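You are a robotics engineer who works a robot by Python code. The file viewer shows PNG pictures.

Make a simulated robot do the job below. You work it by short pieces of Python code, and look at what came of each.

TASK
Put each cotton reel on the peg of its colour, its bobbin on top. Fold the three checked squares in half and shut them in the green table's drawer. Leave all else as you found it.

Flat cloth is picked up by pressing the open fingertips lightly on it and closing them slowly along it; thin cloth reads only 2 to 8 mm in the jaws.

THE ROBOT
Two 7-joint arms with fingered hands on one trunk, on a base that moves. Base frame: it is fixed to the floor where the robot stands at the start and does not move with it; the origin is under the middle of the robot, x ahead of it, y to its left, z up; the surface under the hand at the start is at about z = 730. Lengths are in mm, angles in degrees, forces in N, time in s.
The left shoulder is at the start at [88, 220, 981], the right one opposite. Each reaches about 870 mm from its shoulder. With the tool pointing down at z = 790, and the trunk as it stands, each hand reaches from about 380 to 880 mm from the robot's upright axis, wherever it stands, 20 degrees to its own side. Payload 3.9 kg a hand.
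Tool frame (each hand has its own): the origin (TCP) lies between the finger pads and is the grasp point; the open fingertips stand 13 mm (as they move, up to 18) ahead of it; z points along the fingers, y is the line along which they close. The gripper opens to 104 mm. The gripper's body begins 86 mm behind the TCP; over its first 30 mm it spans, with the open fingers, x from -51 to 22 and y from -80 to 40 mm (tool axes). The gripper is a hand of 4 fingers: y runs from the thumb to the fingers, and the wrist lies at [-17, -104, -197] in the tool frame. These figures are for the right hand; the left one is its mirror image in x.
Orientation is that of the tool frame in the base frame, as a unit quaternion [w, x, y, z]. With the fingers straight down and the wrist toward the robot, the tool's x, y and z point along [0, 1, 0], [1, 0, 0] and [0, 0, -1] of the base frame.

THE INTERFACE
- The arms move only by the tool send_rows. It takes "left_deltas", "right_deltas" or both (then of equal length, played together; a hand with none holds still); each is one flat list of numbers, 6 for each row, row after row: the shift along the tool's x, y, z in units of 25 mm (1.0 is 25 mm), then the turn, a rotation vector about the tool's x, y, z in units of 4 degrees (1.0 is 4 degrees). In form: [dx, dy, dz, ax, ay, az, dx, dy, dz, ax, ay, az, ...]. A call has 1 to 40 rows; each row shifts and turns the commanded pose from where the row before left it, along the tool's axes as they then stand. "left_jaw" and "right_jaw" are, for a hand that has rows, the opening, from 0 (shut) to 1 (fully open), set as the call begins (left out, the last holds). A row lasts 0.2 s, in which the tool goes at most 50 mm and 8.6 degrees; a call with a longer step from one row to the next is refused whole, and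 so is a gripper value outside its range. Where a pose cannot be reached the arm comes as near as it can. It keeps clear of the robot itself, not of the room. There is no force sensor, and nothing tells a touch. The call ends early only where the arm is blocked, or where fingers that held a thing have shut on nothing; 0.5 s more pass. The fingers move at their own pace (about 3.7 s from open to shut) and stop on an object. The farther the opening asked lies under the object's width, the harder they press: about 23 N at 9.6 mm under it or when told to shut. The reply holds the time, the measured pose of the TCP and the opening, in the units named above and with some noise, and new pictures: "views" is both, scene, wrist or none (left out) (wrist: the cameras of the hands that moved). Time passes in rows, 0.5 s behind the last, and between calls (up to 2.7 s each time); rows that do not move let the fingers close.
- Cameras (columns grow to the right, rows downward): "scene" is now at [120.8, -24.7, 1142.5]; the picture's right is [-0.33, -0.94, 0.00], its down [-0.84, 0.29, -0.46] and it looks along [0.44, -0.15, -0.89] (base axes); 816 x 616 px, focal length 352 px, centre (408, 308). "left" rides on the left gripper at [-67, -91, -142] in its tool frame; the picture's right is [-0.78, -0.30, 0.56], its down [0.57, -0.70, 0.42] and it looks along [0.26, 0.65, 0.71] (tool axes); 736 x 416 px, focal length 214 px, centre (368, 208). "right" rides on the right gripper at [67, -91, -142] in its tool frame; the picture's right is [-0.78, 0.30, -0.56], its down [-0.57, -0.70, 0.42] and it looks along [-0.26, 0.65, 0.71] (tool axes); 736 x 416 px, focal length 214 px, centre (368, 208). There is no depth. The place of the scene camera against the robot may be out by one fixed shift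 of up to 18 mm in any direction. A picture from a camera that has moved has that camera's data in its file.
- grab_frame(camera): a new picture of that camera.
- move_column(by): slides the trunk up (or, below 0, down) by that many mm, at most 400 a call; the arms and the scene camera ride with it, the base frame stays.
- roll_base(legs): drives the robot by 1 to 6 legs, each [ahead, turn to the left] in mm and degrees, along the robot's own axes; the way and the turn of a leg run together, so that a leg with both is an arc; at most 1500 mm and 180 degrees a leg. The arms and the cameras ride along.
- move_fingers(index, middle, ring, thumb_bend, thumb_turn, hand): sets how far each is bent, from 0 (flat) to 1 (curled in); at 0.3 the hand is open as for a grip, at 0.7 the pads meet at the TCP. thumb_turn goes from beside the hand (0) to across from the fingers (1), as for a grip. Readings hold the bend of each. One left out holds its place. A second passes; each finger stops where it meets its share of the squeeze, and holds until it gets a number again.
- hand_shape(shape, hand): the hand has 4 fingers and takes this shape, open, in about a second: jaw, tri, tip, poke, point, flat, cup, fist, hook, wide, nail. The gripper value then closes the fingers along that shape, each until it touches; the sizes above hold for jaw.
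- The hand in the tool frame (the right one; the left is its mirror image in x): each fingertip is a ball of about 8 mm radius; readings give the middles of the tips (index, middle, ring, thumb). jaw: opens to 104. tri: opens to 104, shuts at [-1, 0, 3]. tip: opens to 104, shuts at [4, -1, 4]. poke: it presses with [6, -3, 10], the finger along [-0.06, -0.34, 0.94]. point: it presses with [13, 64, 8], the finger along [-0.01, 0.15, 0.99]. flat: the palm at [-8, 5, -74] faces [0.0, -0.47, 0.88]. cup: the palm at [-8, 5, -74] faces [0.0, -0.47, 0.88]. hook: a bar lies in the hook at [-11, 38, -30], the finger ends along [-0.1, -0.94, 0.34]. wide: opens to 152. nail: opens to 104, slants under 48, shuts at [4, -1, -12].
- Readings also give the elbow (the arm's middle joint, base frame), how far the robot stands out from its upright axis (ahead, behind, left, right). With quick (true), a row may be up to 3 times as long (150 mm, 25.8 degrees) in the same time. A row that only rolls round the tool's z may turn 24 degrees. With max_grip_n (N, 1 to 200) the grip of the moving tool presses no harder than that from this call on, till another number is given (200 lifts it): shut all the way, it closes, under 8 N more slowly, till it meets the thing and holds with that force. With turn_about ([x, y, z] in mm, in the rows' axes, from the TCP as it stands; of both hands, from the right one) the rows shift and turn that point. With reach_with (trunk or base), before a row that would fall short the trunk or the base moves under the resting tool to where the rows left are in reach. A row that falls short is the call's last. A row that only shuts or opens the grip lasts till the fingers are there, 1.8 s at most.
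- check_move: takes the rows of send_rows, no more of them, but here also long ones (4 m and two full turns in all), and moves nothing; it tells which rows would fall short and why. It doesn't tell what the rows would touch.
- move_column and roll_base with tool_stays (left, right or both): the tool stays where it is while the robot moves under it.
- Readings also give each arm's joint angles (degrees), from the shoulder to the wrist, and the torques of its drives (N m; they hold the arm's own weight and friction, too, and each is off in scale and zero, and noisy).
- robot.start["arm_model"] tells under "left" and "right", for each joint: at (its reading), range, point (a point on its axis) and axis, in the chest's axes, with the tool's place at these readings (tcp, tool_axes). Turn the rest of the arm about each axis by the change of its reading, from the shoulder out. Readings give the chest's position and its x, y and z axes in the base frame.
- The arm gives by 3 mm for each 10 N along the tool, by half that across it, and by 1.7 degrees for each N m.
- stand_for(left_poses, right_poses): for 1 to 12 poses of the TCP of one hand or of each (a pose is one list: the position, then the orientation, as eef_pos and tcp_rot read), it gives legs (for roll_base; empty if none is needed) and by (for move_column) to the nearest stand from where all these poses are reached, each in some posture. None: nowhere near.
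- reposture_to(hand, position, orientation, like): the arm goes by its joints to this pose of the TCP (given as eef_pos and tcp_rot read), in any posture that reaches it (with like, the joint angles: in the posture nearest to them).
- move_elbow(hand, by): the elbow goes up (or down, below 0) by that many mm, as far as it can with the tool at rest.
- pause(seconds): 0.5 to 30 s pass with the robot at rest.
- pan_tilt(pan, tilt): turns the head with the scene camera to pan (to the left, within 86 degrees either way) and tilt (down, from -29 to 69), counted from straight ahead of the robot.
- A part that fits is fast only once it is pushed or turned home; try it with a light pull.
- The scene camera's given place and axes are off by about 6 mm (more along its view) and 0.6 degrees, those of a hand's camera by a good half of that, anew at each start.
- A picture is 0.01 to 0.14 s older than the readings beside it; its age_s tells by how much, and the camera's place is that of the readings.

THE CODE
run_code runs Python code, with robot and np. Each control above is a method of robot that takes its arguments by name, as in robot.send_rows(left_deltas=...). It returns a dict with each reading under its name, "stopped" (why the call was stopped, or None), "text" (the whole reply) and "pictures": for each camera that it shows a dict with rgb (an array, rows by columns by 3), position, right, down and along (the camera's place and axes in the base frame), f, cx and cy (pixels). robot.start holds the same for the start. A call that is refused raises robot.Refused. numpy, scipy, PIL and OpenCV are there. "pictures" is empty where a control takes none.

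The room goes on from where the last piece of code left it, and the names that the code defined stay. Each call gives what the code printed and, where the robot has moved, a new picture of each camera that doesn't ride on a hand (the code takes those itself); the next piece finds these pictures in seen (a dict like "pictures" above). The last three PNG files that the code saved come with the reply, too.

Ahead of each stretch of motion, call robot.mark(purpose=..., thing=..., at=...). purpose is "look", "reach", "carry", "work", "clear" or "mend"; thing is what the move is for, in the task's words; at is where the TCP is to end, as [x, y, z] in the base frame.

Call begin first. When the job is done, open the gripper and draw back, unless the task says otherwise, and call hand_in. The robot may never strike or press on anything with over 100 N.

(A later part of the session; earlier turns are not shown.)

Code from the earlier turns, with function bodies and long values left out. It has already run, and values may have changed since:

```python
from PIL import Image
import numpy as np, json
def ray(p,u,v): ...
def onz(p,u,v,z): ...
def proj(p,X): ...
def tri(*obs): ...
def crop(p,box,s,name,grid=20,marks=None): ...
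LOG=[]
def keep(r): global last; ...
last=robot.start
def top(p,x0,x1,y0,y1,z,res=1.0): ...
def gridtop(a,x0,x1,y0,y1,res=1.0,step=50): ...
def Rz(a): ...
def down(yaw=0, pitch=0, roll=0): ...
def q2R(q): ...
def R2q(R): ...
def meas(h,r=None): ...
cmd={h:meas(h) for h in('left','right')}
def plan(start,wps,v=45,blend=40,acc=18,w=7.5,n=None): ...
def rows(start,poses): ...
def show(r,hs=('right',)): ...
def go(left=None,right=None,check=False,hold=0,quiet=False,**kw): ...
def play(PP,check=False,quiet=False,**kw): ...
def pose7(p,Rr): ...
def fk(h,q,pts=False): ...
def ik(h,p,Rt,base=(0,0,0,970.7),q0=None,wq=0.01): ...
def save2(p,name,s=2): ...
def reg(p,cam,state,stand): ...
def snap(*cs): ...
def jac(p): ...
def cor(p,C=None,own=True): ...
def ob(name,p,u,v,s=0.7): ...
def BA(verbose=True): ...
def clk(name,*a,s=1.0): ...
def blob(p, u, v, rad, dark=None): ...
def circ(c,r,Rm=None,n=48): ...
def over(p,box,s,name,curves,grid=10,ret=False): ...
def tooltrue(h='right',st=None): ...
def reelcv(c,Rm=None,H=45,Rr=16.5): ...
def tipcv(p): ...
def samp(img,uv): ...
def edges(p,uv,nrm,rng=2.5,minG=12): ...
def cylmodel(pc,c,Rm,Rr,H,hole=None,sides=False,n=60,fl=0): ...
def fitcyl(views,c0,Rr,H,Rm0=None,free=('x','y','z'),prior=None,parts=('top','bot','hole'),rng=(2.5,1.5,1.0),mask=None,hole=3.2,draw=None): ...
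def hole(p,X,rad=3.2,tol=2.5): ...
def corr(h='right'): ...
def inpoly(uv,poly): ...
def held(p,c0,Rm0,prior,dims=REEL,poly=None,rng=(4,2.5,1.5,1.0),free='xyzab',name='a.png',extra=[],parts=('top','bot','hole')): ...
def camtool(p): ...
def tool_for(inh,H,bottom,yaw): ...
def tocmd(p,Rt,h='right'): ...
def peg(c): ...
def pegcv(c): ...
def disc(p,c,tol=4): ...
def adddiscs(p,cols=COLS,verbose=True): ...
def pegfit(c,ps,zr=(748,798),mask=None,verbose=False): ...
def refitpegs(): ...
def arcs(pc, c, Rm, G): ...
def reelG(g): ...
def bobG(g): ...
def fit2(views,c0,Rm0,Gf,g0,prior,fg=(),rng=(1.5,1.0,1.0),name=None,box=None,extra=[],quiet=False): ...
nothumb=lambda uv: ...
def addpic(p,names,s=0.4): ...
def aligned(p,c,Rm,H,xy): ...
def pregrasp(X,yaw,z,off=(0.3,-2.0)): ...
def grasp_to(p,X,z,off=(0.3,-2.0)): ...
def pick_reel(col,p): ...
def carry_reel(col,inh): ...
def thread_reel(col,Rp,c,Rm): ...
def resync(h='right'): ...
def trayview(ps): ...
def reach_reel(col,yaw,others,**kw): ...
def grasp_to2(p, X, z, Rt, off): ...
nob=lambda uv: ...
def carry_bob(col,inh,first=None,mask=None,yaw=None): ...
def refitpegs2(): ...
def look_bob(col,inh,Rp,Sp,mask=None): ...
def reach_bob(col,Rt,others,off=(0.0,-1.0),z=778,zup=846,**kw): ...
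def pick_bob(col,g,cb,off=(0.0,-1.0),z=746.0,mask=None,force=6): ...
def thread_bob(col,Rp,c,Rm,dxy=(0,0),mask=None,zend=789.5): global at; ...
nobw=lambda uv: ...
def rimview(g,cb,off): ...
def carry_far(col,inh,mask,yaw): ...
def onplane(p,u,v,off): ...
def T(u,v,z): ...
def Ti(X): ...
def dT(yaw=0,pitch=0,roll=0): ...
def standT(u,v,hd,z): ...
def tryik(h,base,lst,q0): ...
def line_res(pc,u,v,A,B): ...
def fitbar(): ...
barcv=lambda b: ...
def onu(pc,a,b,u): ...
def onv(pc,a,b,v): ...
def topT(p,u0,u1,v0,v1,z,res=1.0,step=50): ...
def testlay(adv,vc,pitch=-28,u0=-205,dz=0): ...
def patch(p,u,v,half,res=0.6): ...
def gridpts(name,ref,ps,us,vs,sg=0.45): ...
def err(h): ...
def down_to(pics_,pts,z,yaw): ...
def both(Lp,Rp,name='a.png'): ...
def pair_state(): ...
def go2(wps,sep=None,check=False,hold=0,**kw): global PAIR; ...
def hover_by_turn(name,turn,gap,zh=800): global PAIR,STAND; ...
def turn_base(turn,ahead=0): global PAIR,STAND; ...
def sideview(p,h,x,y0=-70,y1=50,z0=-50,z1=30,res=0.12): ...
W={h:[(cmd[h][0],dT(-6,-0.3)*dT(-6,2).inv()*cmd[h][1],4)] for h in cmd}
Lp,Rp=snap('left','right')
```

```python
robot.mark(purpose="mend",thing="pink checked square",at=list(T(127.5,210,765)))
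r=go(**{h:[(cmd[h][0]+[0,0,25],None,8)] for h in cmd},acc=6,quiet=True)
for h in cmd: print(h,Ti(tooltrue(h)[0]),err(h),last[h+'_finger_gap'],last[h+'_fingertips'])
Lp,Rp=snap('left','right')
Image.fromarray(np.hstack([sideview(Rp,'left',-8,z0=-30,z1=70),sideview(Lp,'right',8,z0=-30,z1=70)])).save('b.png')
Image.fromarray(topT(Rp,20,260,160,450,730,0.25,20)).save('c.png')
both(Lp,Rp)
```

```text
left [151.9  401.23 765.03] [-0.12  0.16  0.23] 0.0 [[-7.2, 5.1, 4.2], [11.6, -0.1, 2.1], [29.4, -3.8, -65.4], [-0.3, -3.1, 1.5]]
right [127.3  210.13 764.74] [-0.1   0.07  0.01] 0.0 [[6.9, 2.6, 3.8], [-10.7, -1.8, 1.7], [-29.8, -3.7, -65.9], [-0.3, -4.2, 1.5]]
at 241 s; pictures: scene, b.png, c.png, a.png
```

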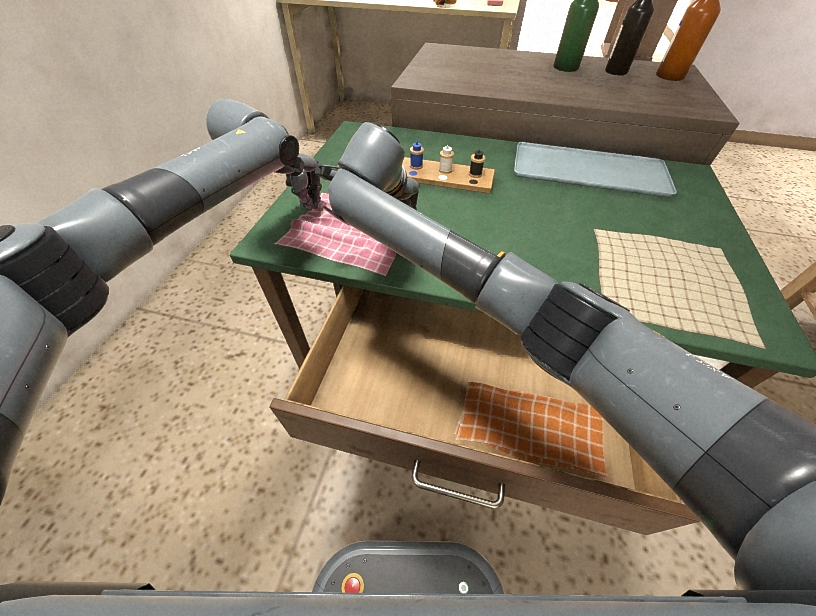

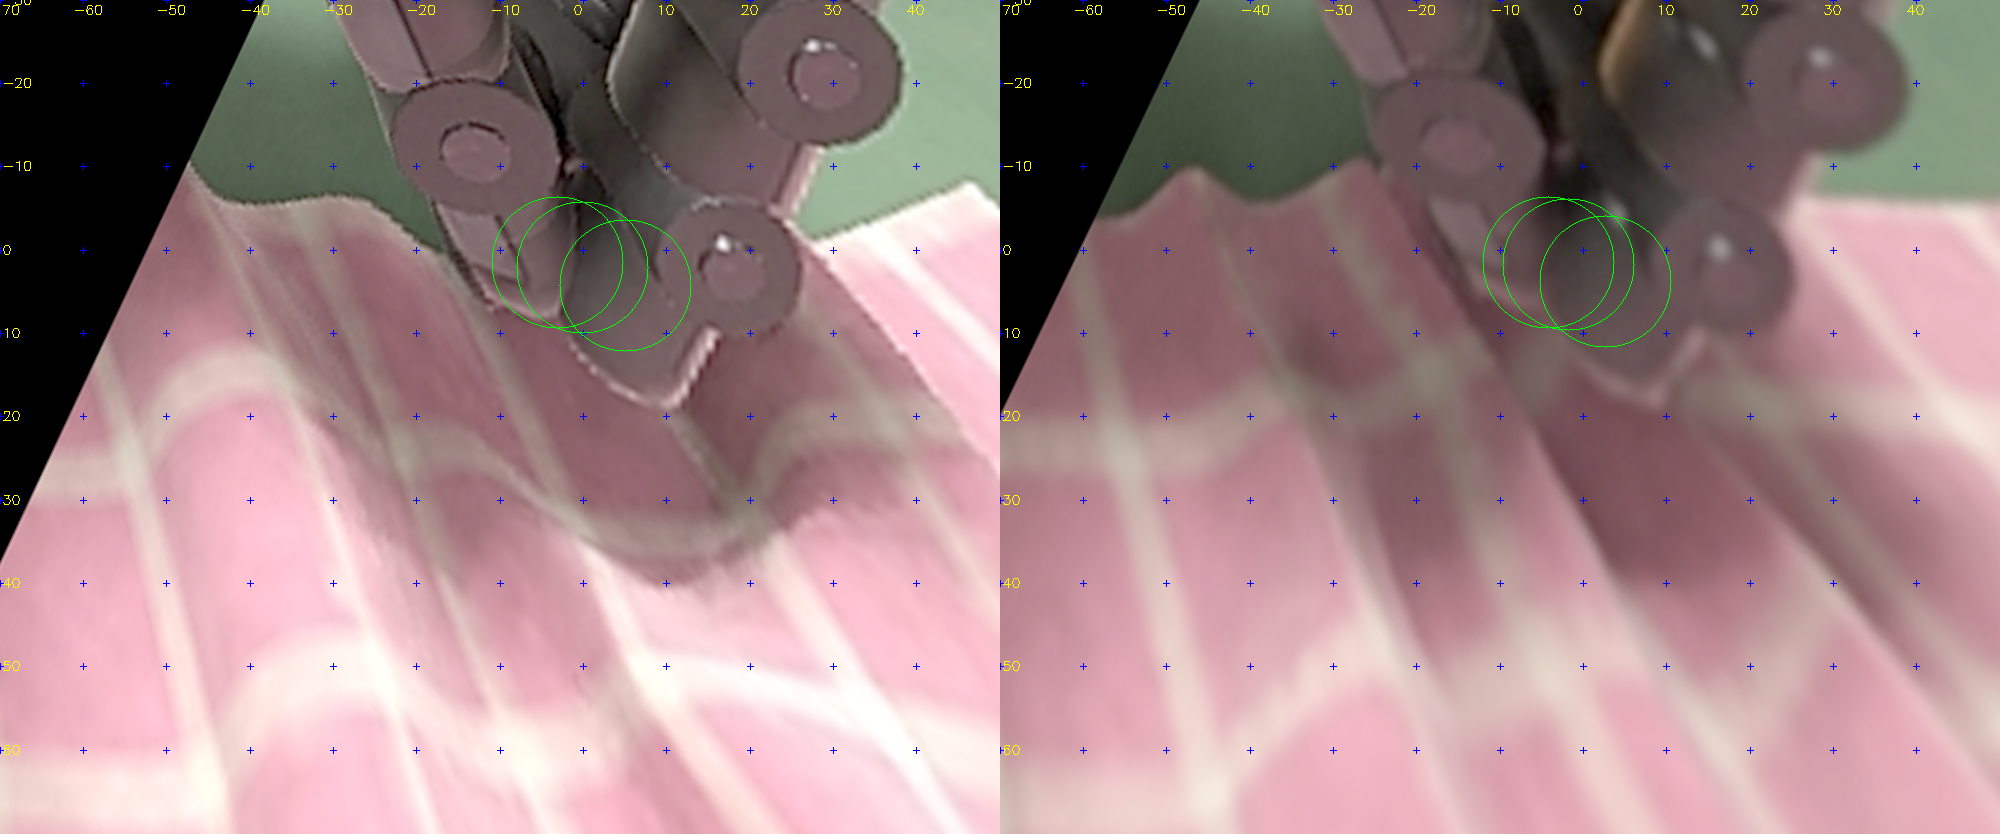

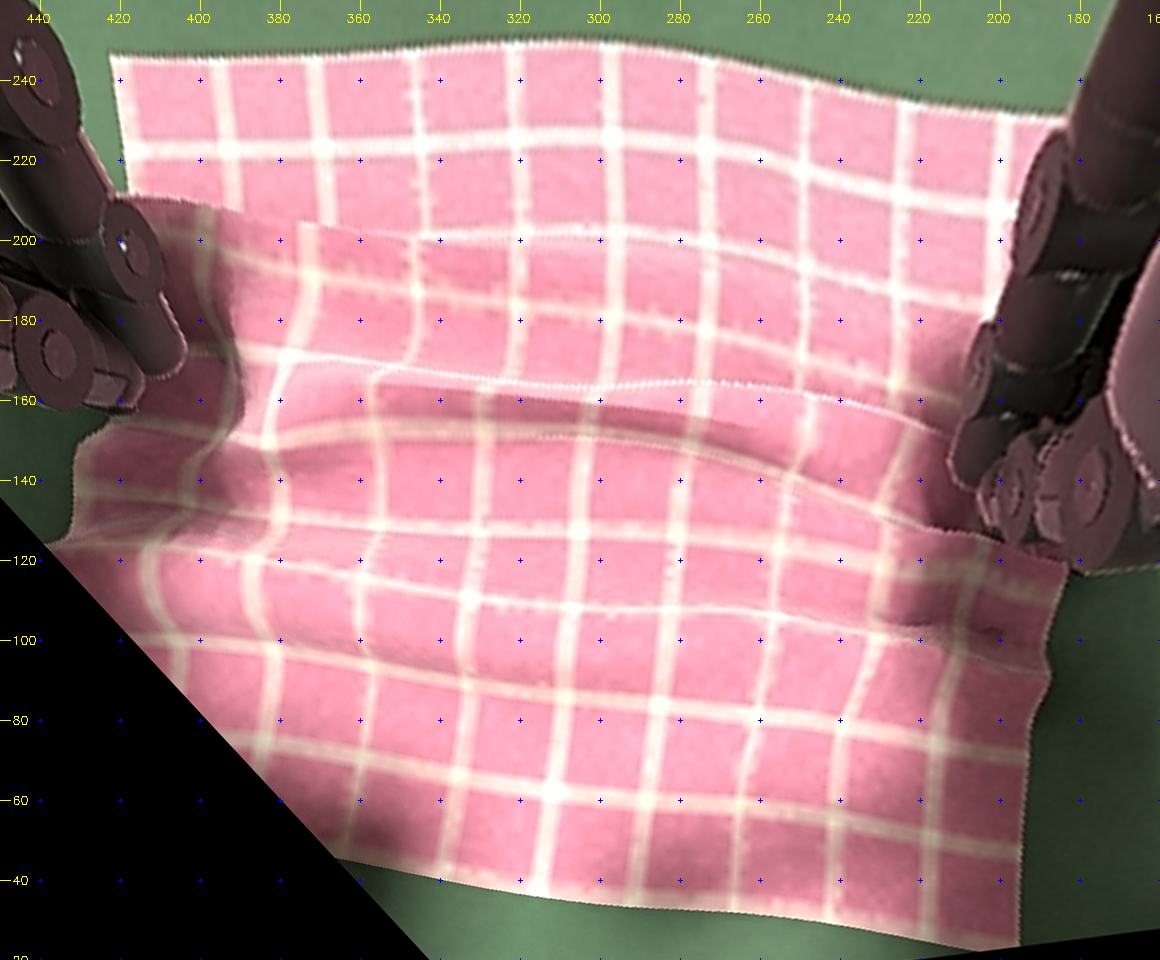

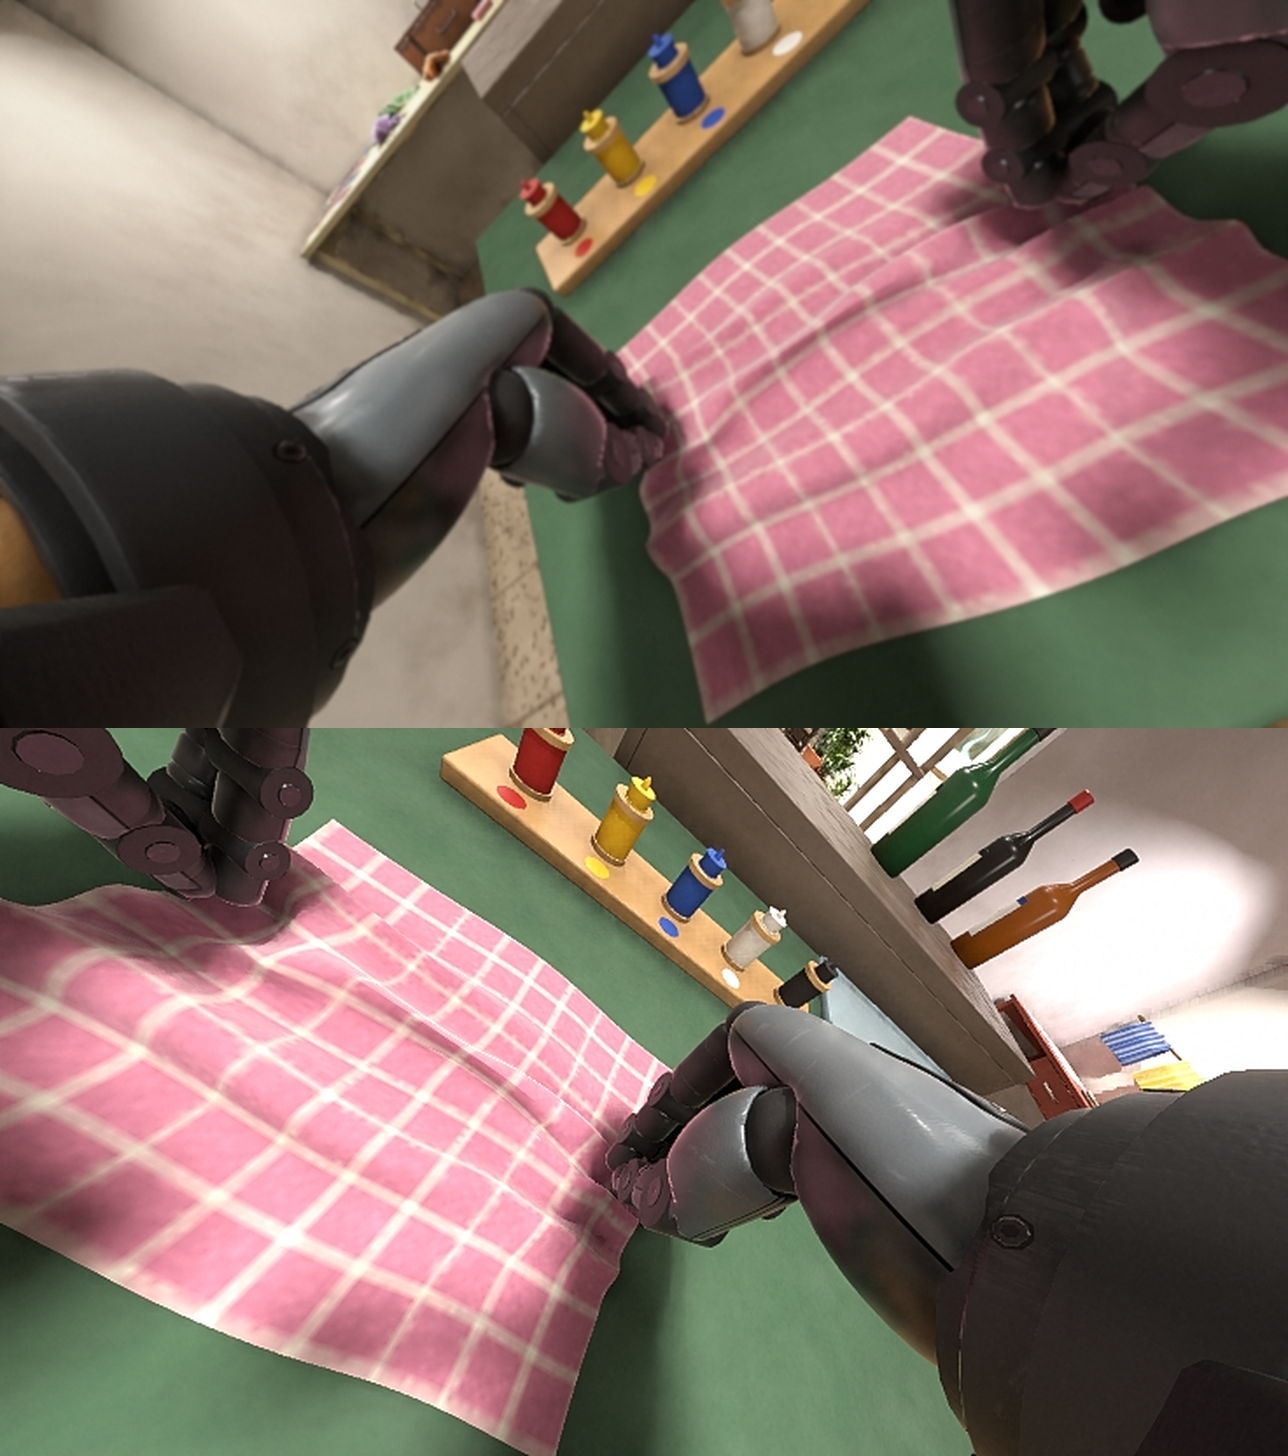

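```python
g=lambda a:(255*(a/255.)**0.75).astype(np.uint8)
Image.fromarray(g(np.hstack([topT(Lp,70,230,340,450,730,0.14,10),topT(Rp,70,230,340,450,730,0.14,10)]))).save('a.png')
Image.fromarray(g(np.hstack([topT(Lp,50,210,165,275,730,0.14,10),topT(Rp,50,210,165,275,730,0.14,10)]))).save('b.png')
print(Ti(cor(Lp)['position']),Ti(cor(Rp)['position']))
```

```text
[ 52.22 338.88 911.31] [ 47.47 283.3  904.94]
at 241 s; pictures: a.png, b.png
```

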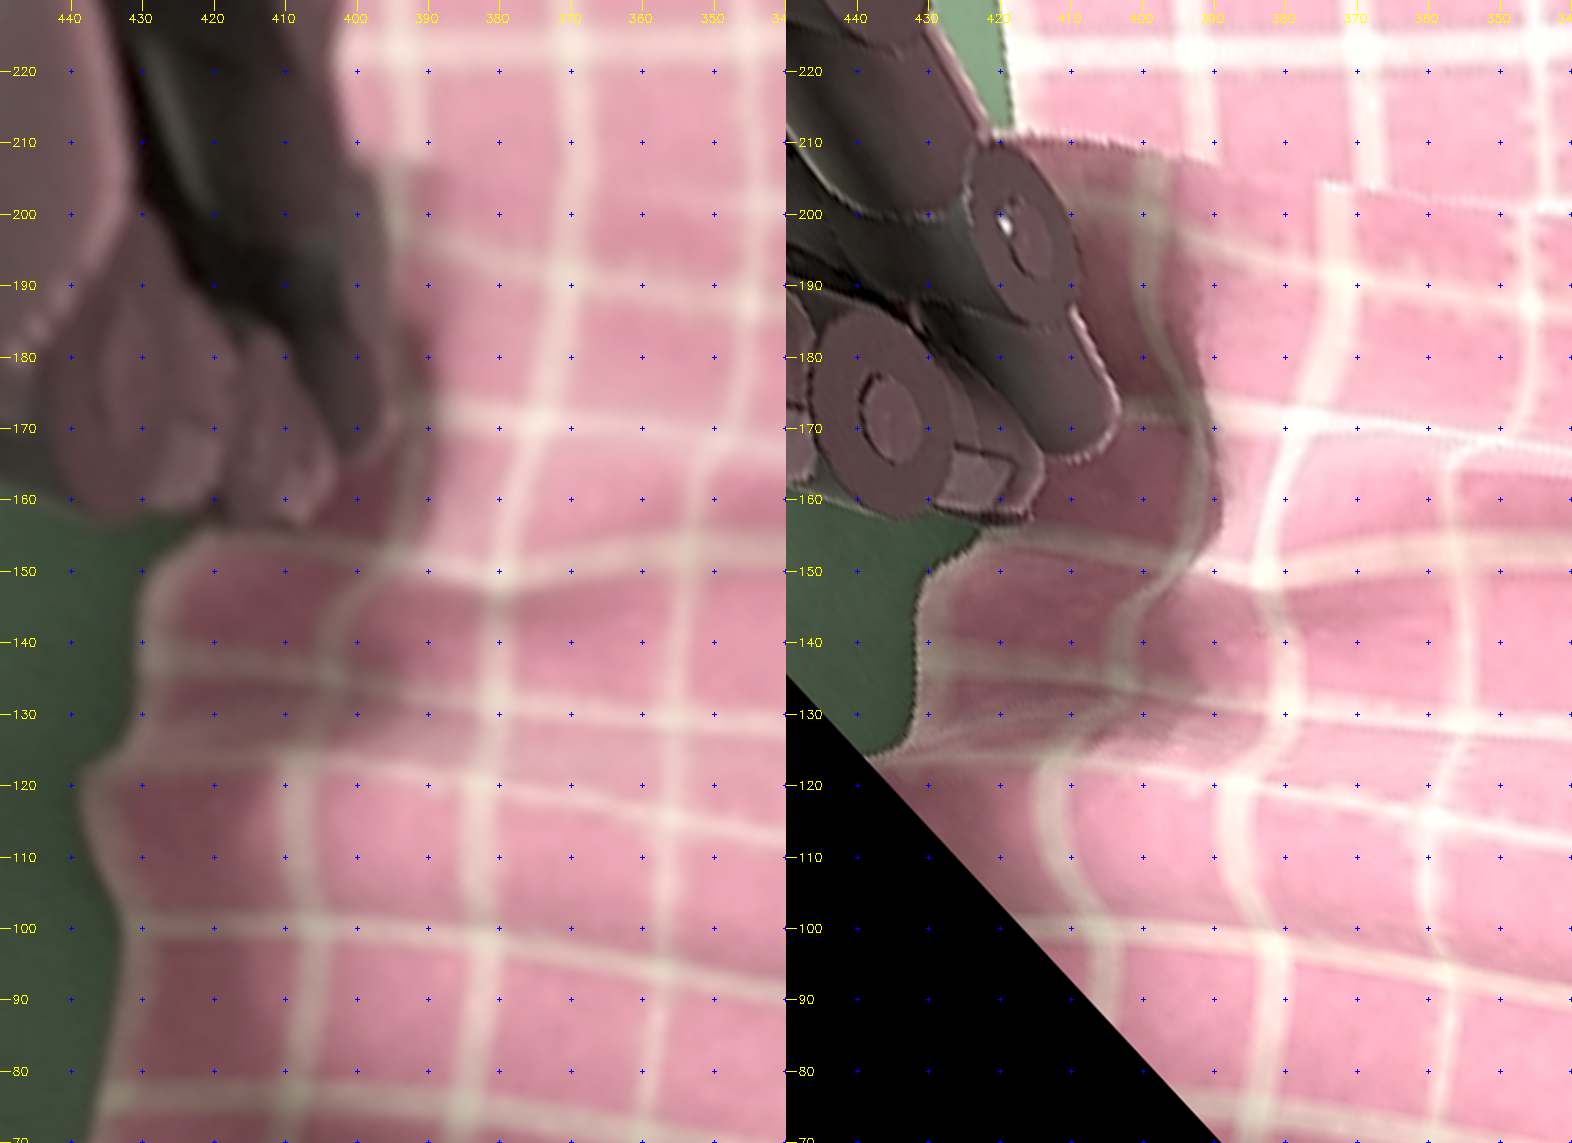

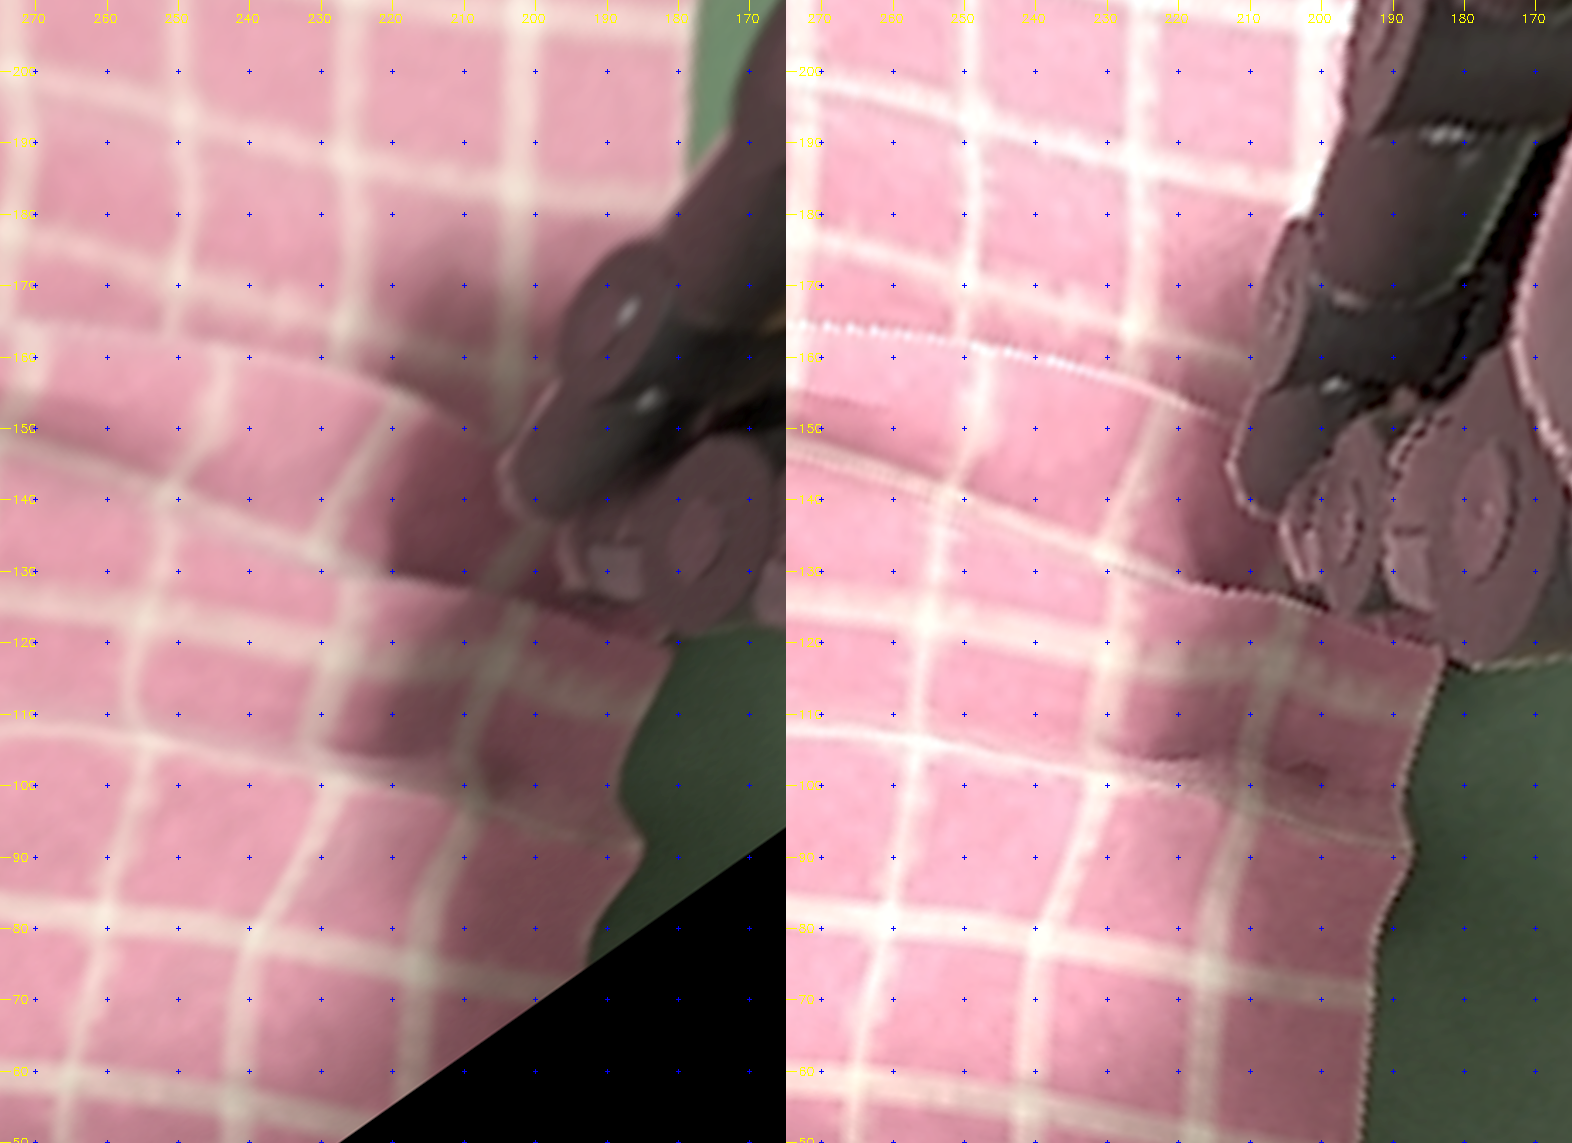

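```python
W={}
for h,p,(u,v) in(('left',Lp,(152,397)),('right',Rp,(127,209))):
    tp,tR=camtool(p); m=meas(h)
    P=m[0]+(T(u,v,740)-tp); Q=dT(-7.5,0.3)*tR.inv()*m[1]
    W[h]=[(P+[0,0,19],Q,1.0),(P+[0,0,7],Q,6),(P,Q,3)]
r=go(**W,blend=0,check=True)
robot.mark(purpose="mend",thing="pink checked square",at=list(T(127,209,740)))
r=go(**W,blend=0,left_jaw=44/104,right_jaw=39/104,quiet=True)
for h in cmd: print(h,Ti(tooltrue(h)[0]),err(h),last[h+'_finger_gap'],last[h+'_fingertips'])
Lp,Rp=snap('left','right')
Image.fromarray(g(np.hstack([topT(Rp,70,230,340,450,730,0.14,10),topT(Lp,50,210,165,275,730,0.14,10)]))).save('b.png')
both(Lp,Rp)
```

```text
12 rows: every row is in reach
left fingertips at the last pose, as now bent (base frame): [[549.0, 262.0, 735.0], [548.0, 281.0, 737.0], [548.0, 300.0, 804.0], [543.0, 271.0, 738.0]]
right fingertips at the last pose, as now bent (base frame): [[512.0, 86.0, 734.0], [505.0, 70.0, 737.0], [497.0, 52.0, 805.0], [503.0, 81.0, 737.0]]
left [151.82 396.06 743.38] [-0.21 -0.89  3.33] 43.9 [[-10.1, 29.7, 4.8], [10.6, 29.0, 4.4], [29.4, -6.8, -54.6], [0.1, -31.1, 3.3]]
right [126.73 208.09 743.49] [-0.24 -1.02  3.54] 37.4 [[9.1, 27.1, 4.8], [-10.7, 28.6, 4.5], [-29.2, -7.0, -54.1], [0.4, -27.4, 2.4]]
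at 244 s; pictures: scene, b.png, a.png
```

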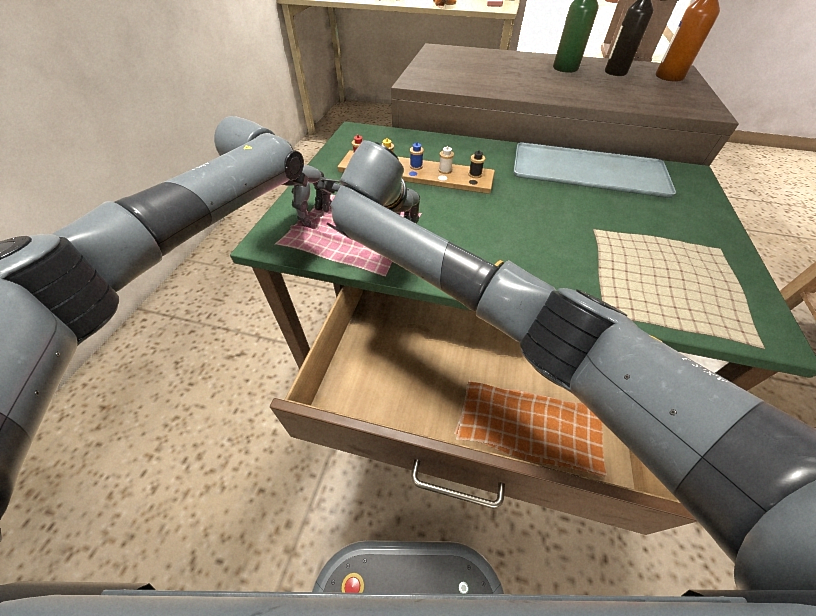

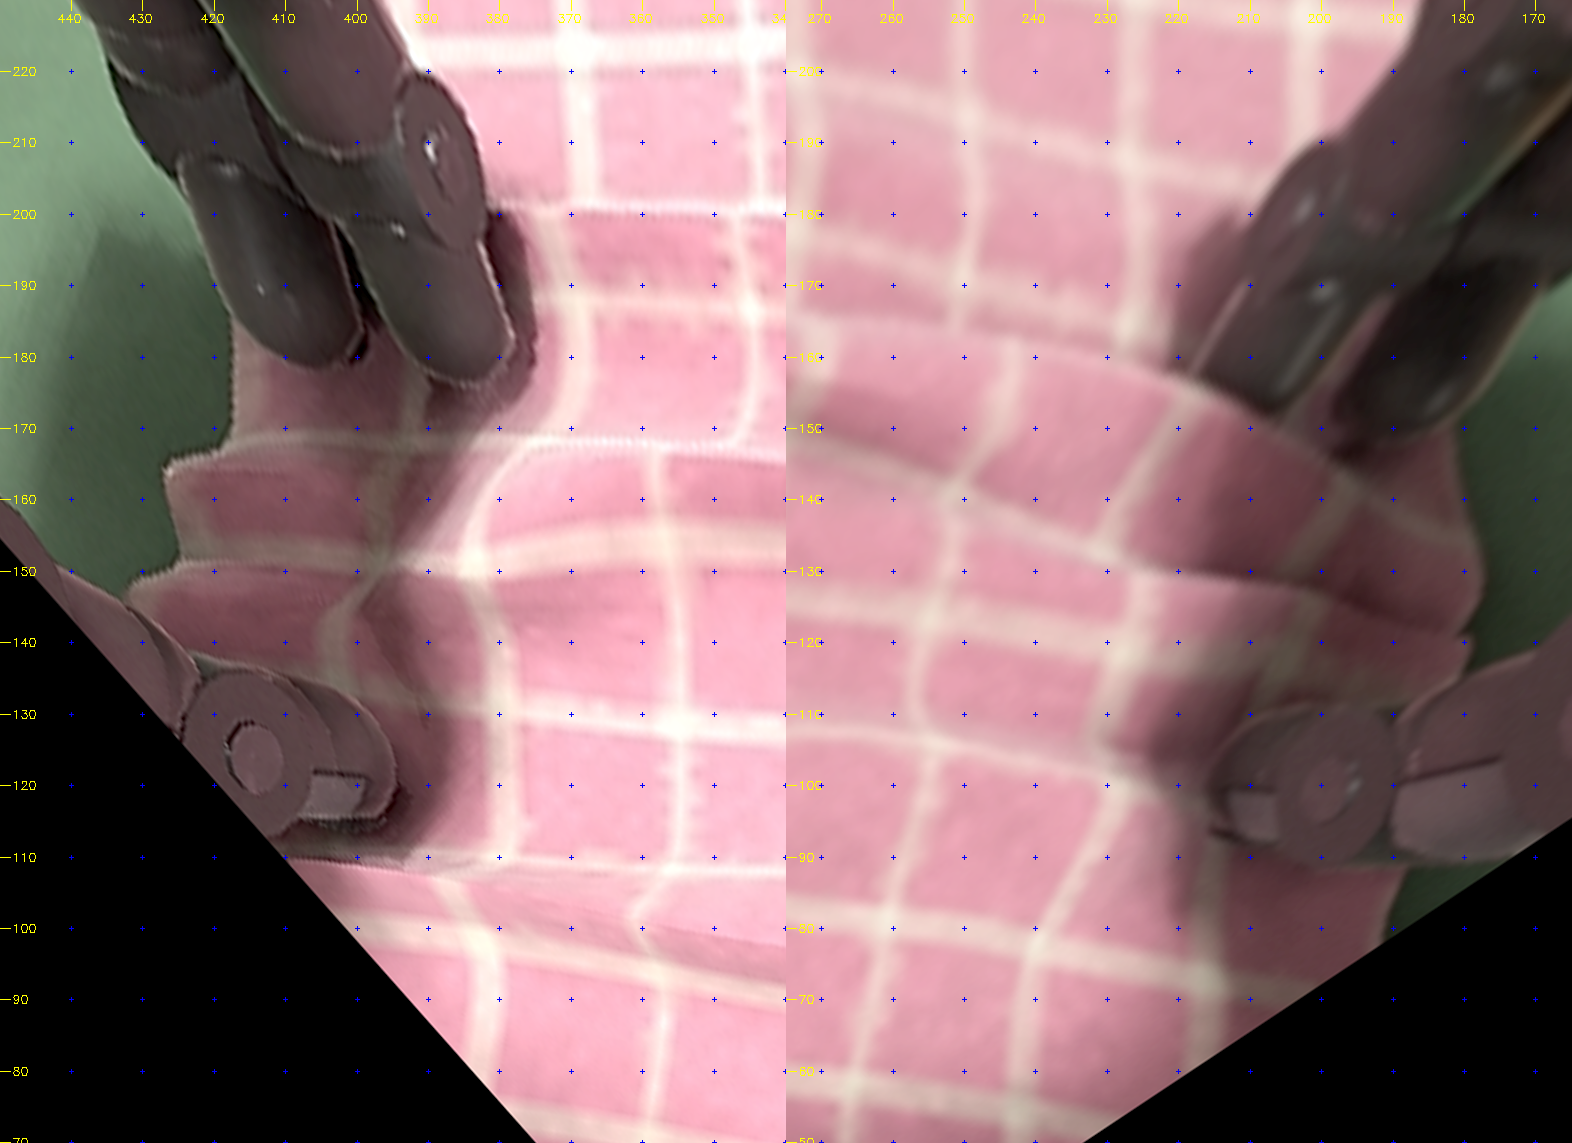

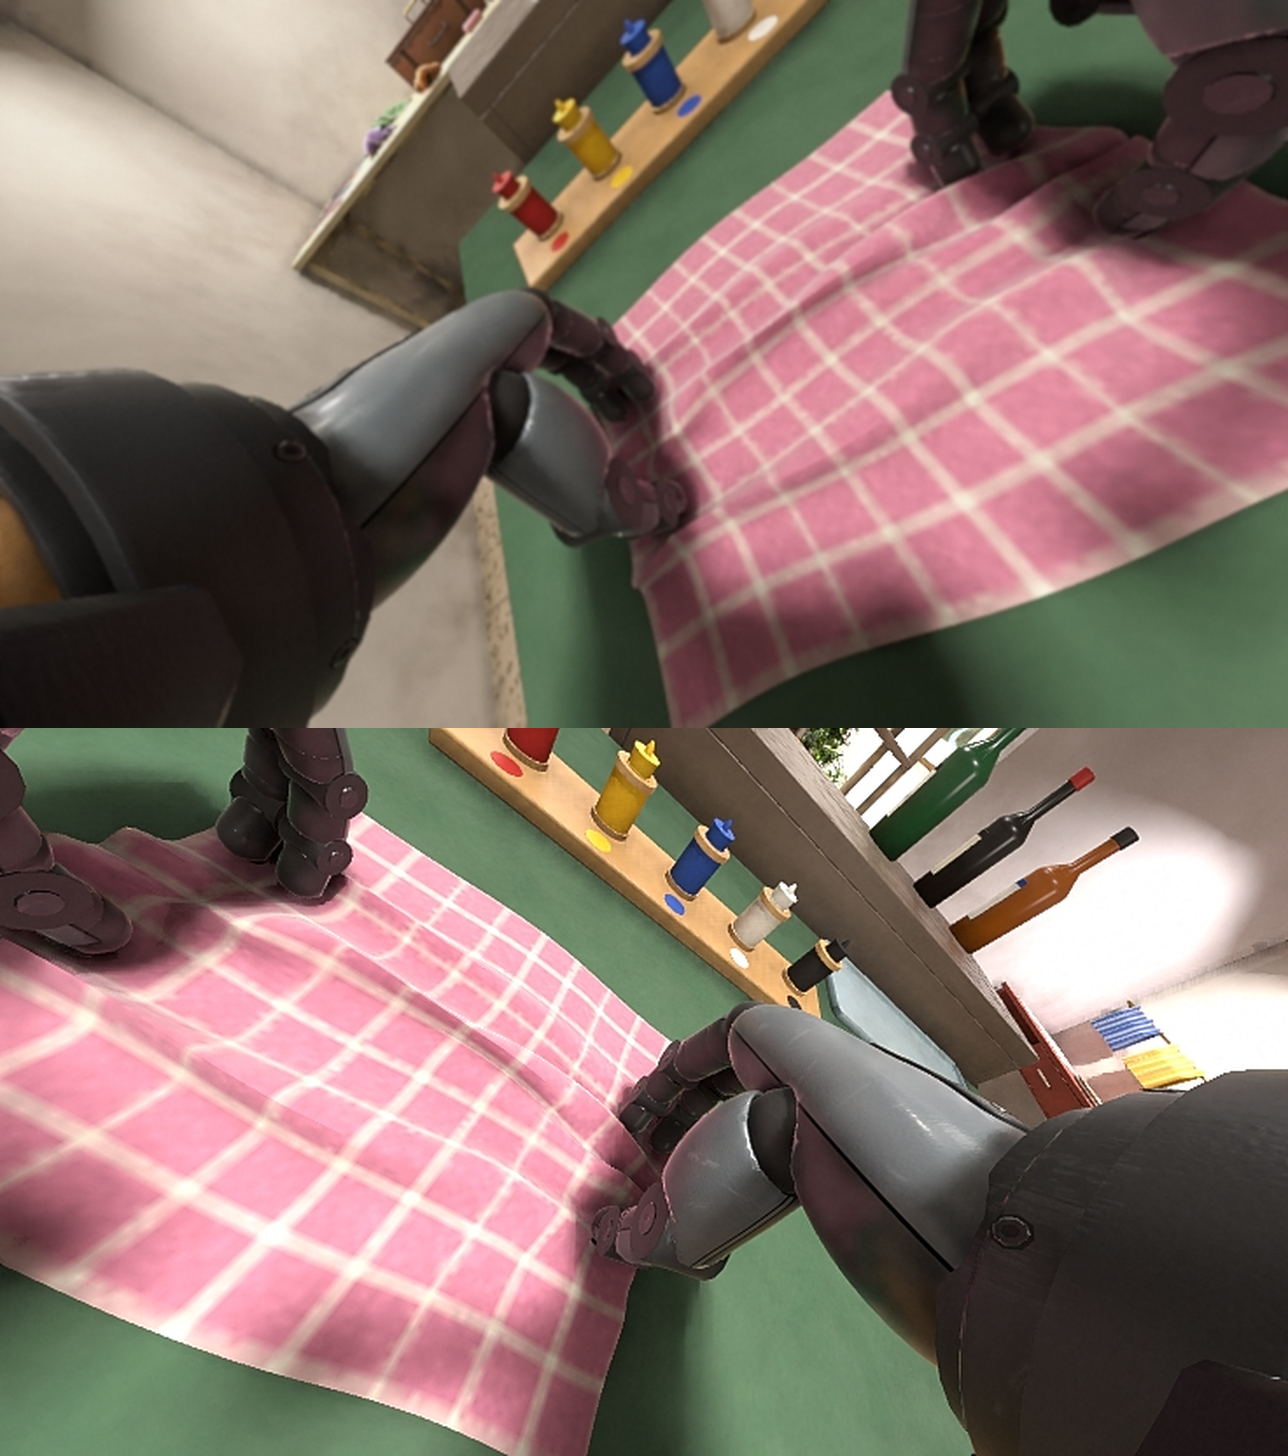

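```python
r=go(**{h:[(cmd[h][0],None)] for h in cmd},hold=8,left_jaw=0,right_jaw=0,max_grip_n=20,quiet=True)
for h in cmd: print(h,Ti(tooltrue(h)[0]),err(h),last[h+'_finger_gap'],last[h+'_fingertips'])
Lp,Rp=snap('left','right')
Image.fromarray(np.hstack([sideview(Rp,'left',-8,z0=-30,z1=70),sideview(Lp,'right',8,z0=-30,z1=70)])).save('b.png')
Image.fromarray(topT(Rp,20,260,160,450,730,0.25,20)).save('c.png')
both(Lp,Rp)
```

```text
left [151.06 395.51 743.78] [-0.97 -1.45  3.73] 0.0 [[-7.0, 3.9, 4.6], [10.3, -0.2, 3.1], [30.1, -5.3, -64.5], [0.3, -12.4, 4.2]]
right [125.71 208.31 743.  ] [-1.26 -0.79  3.04] 0.0 [[6.8, -0.2, 2.6], [-11.1, -2.0, 2.5], [-29.8, -5.6, -64.3], [0.6, -15.9, 1.6]]
at 248 s; pictures: scene, b.png, c.png, a.png
```

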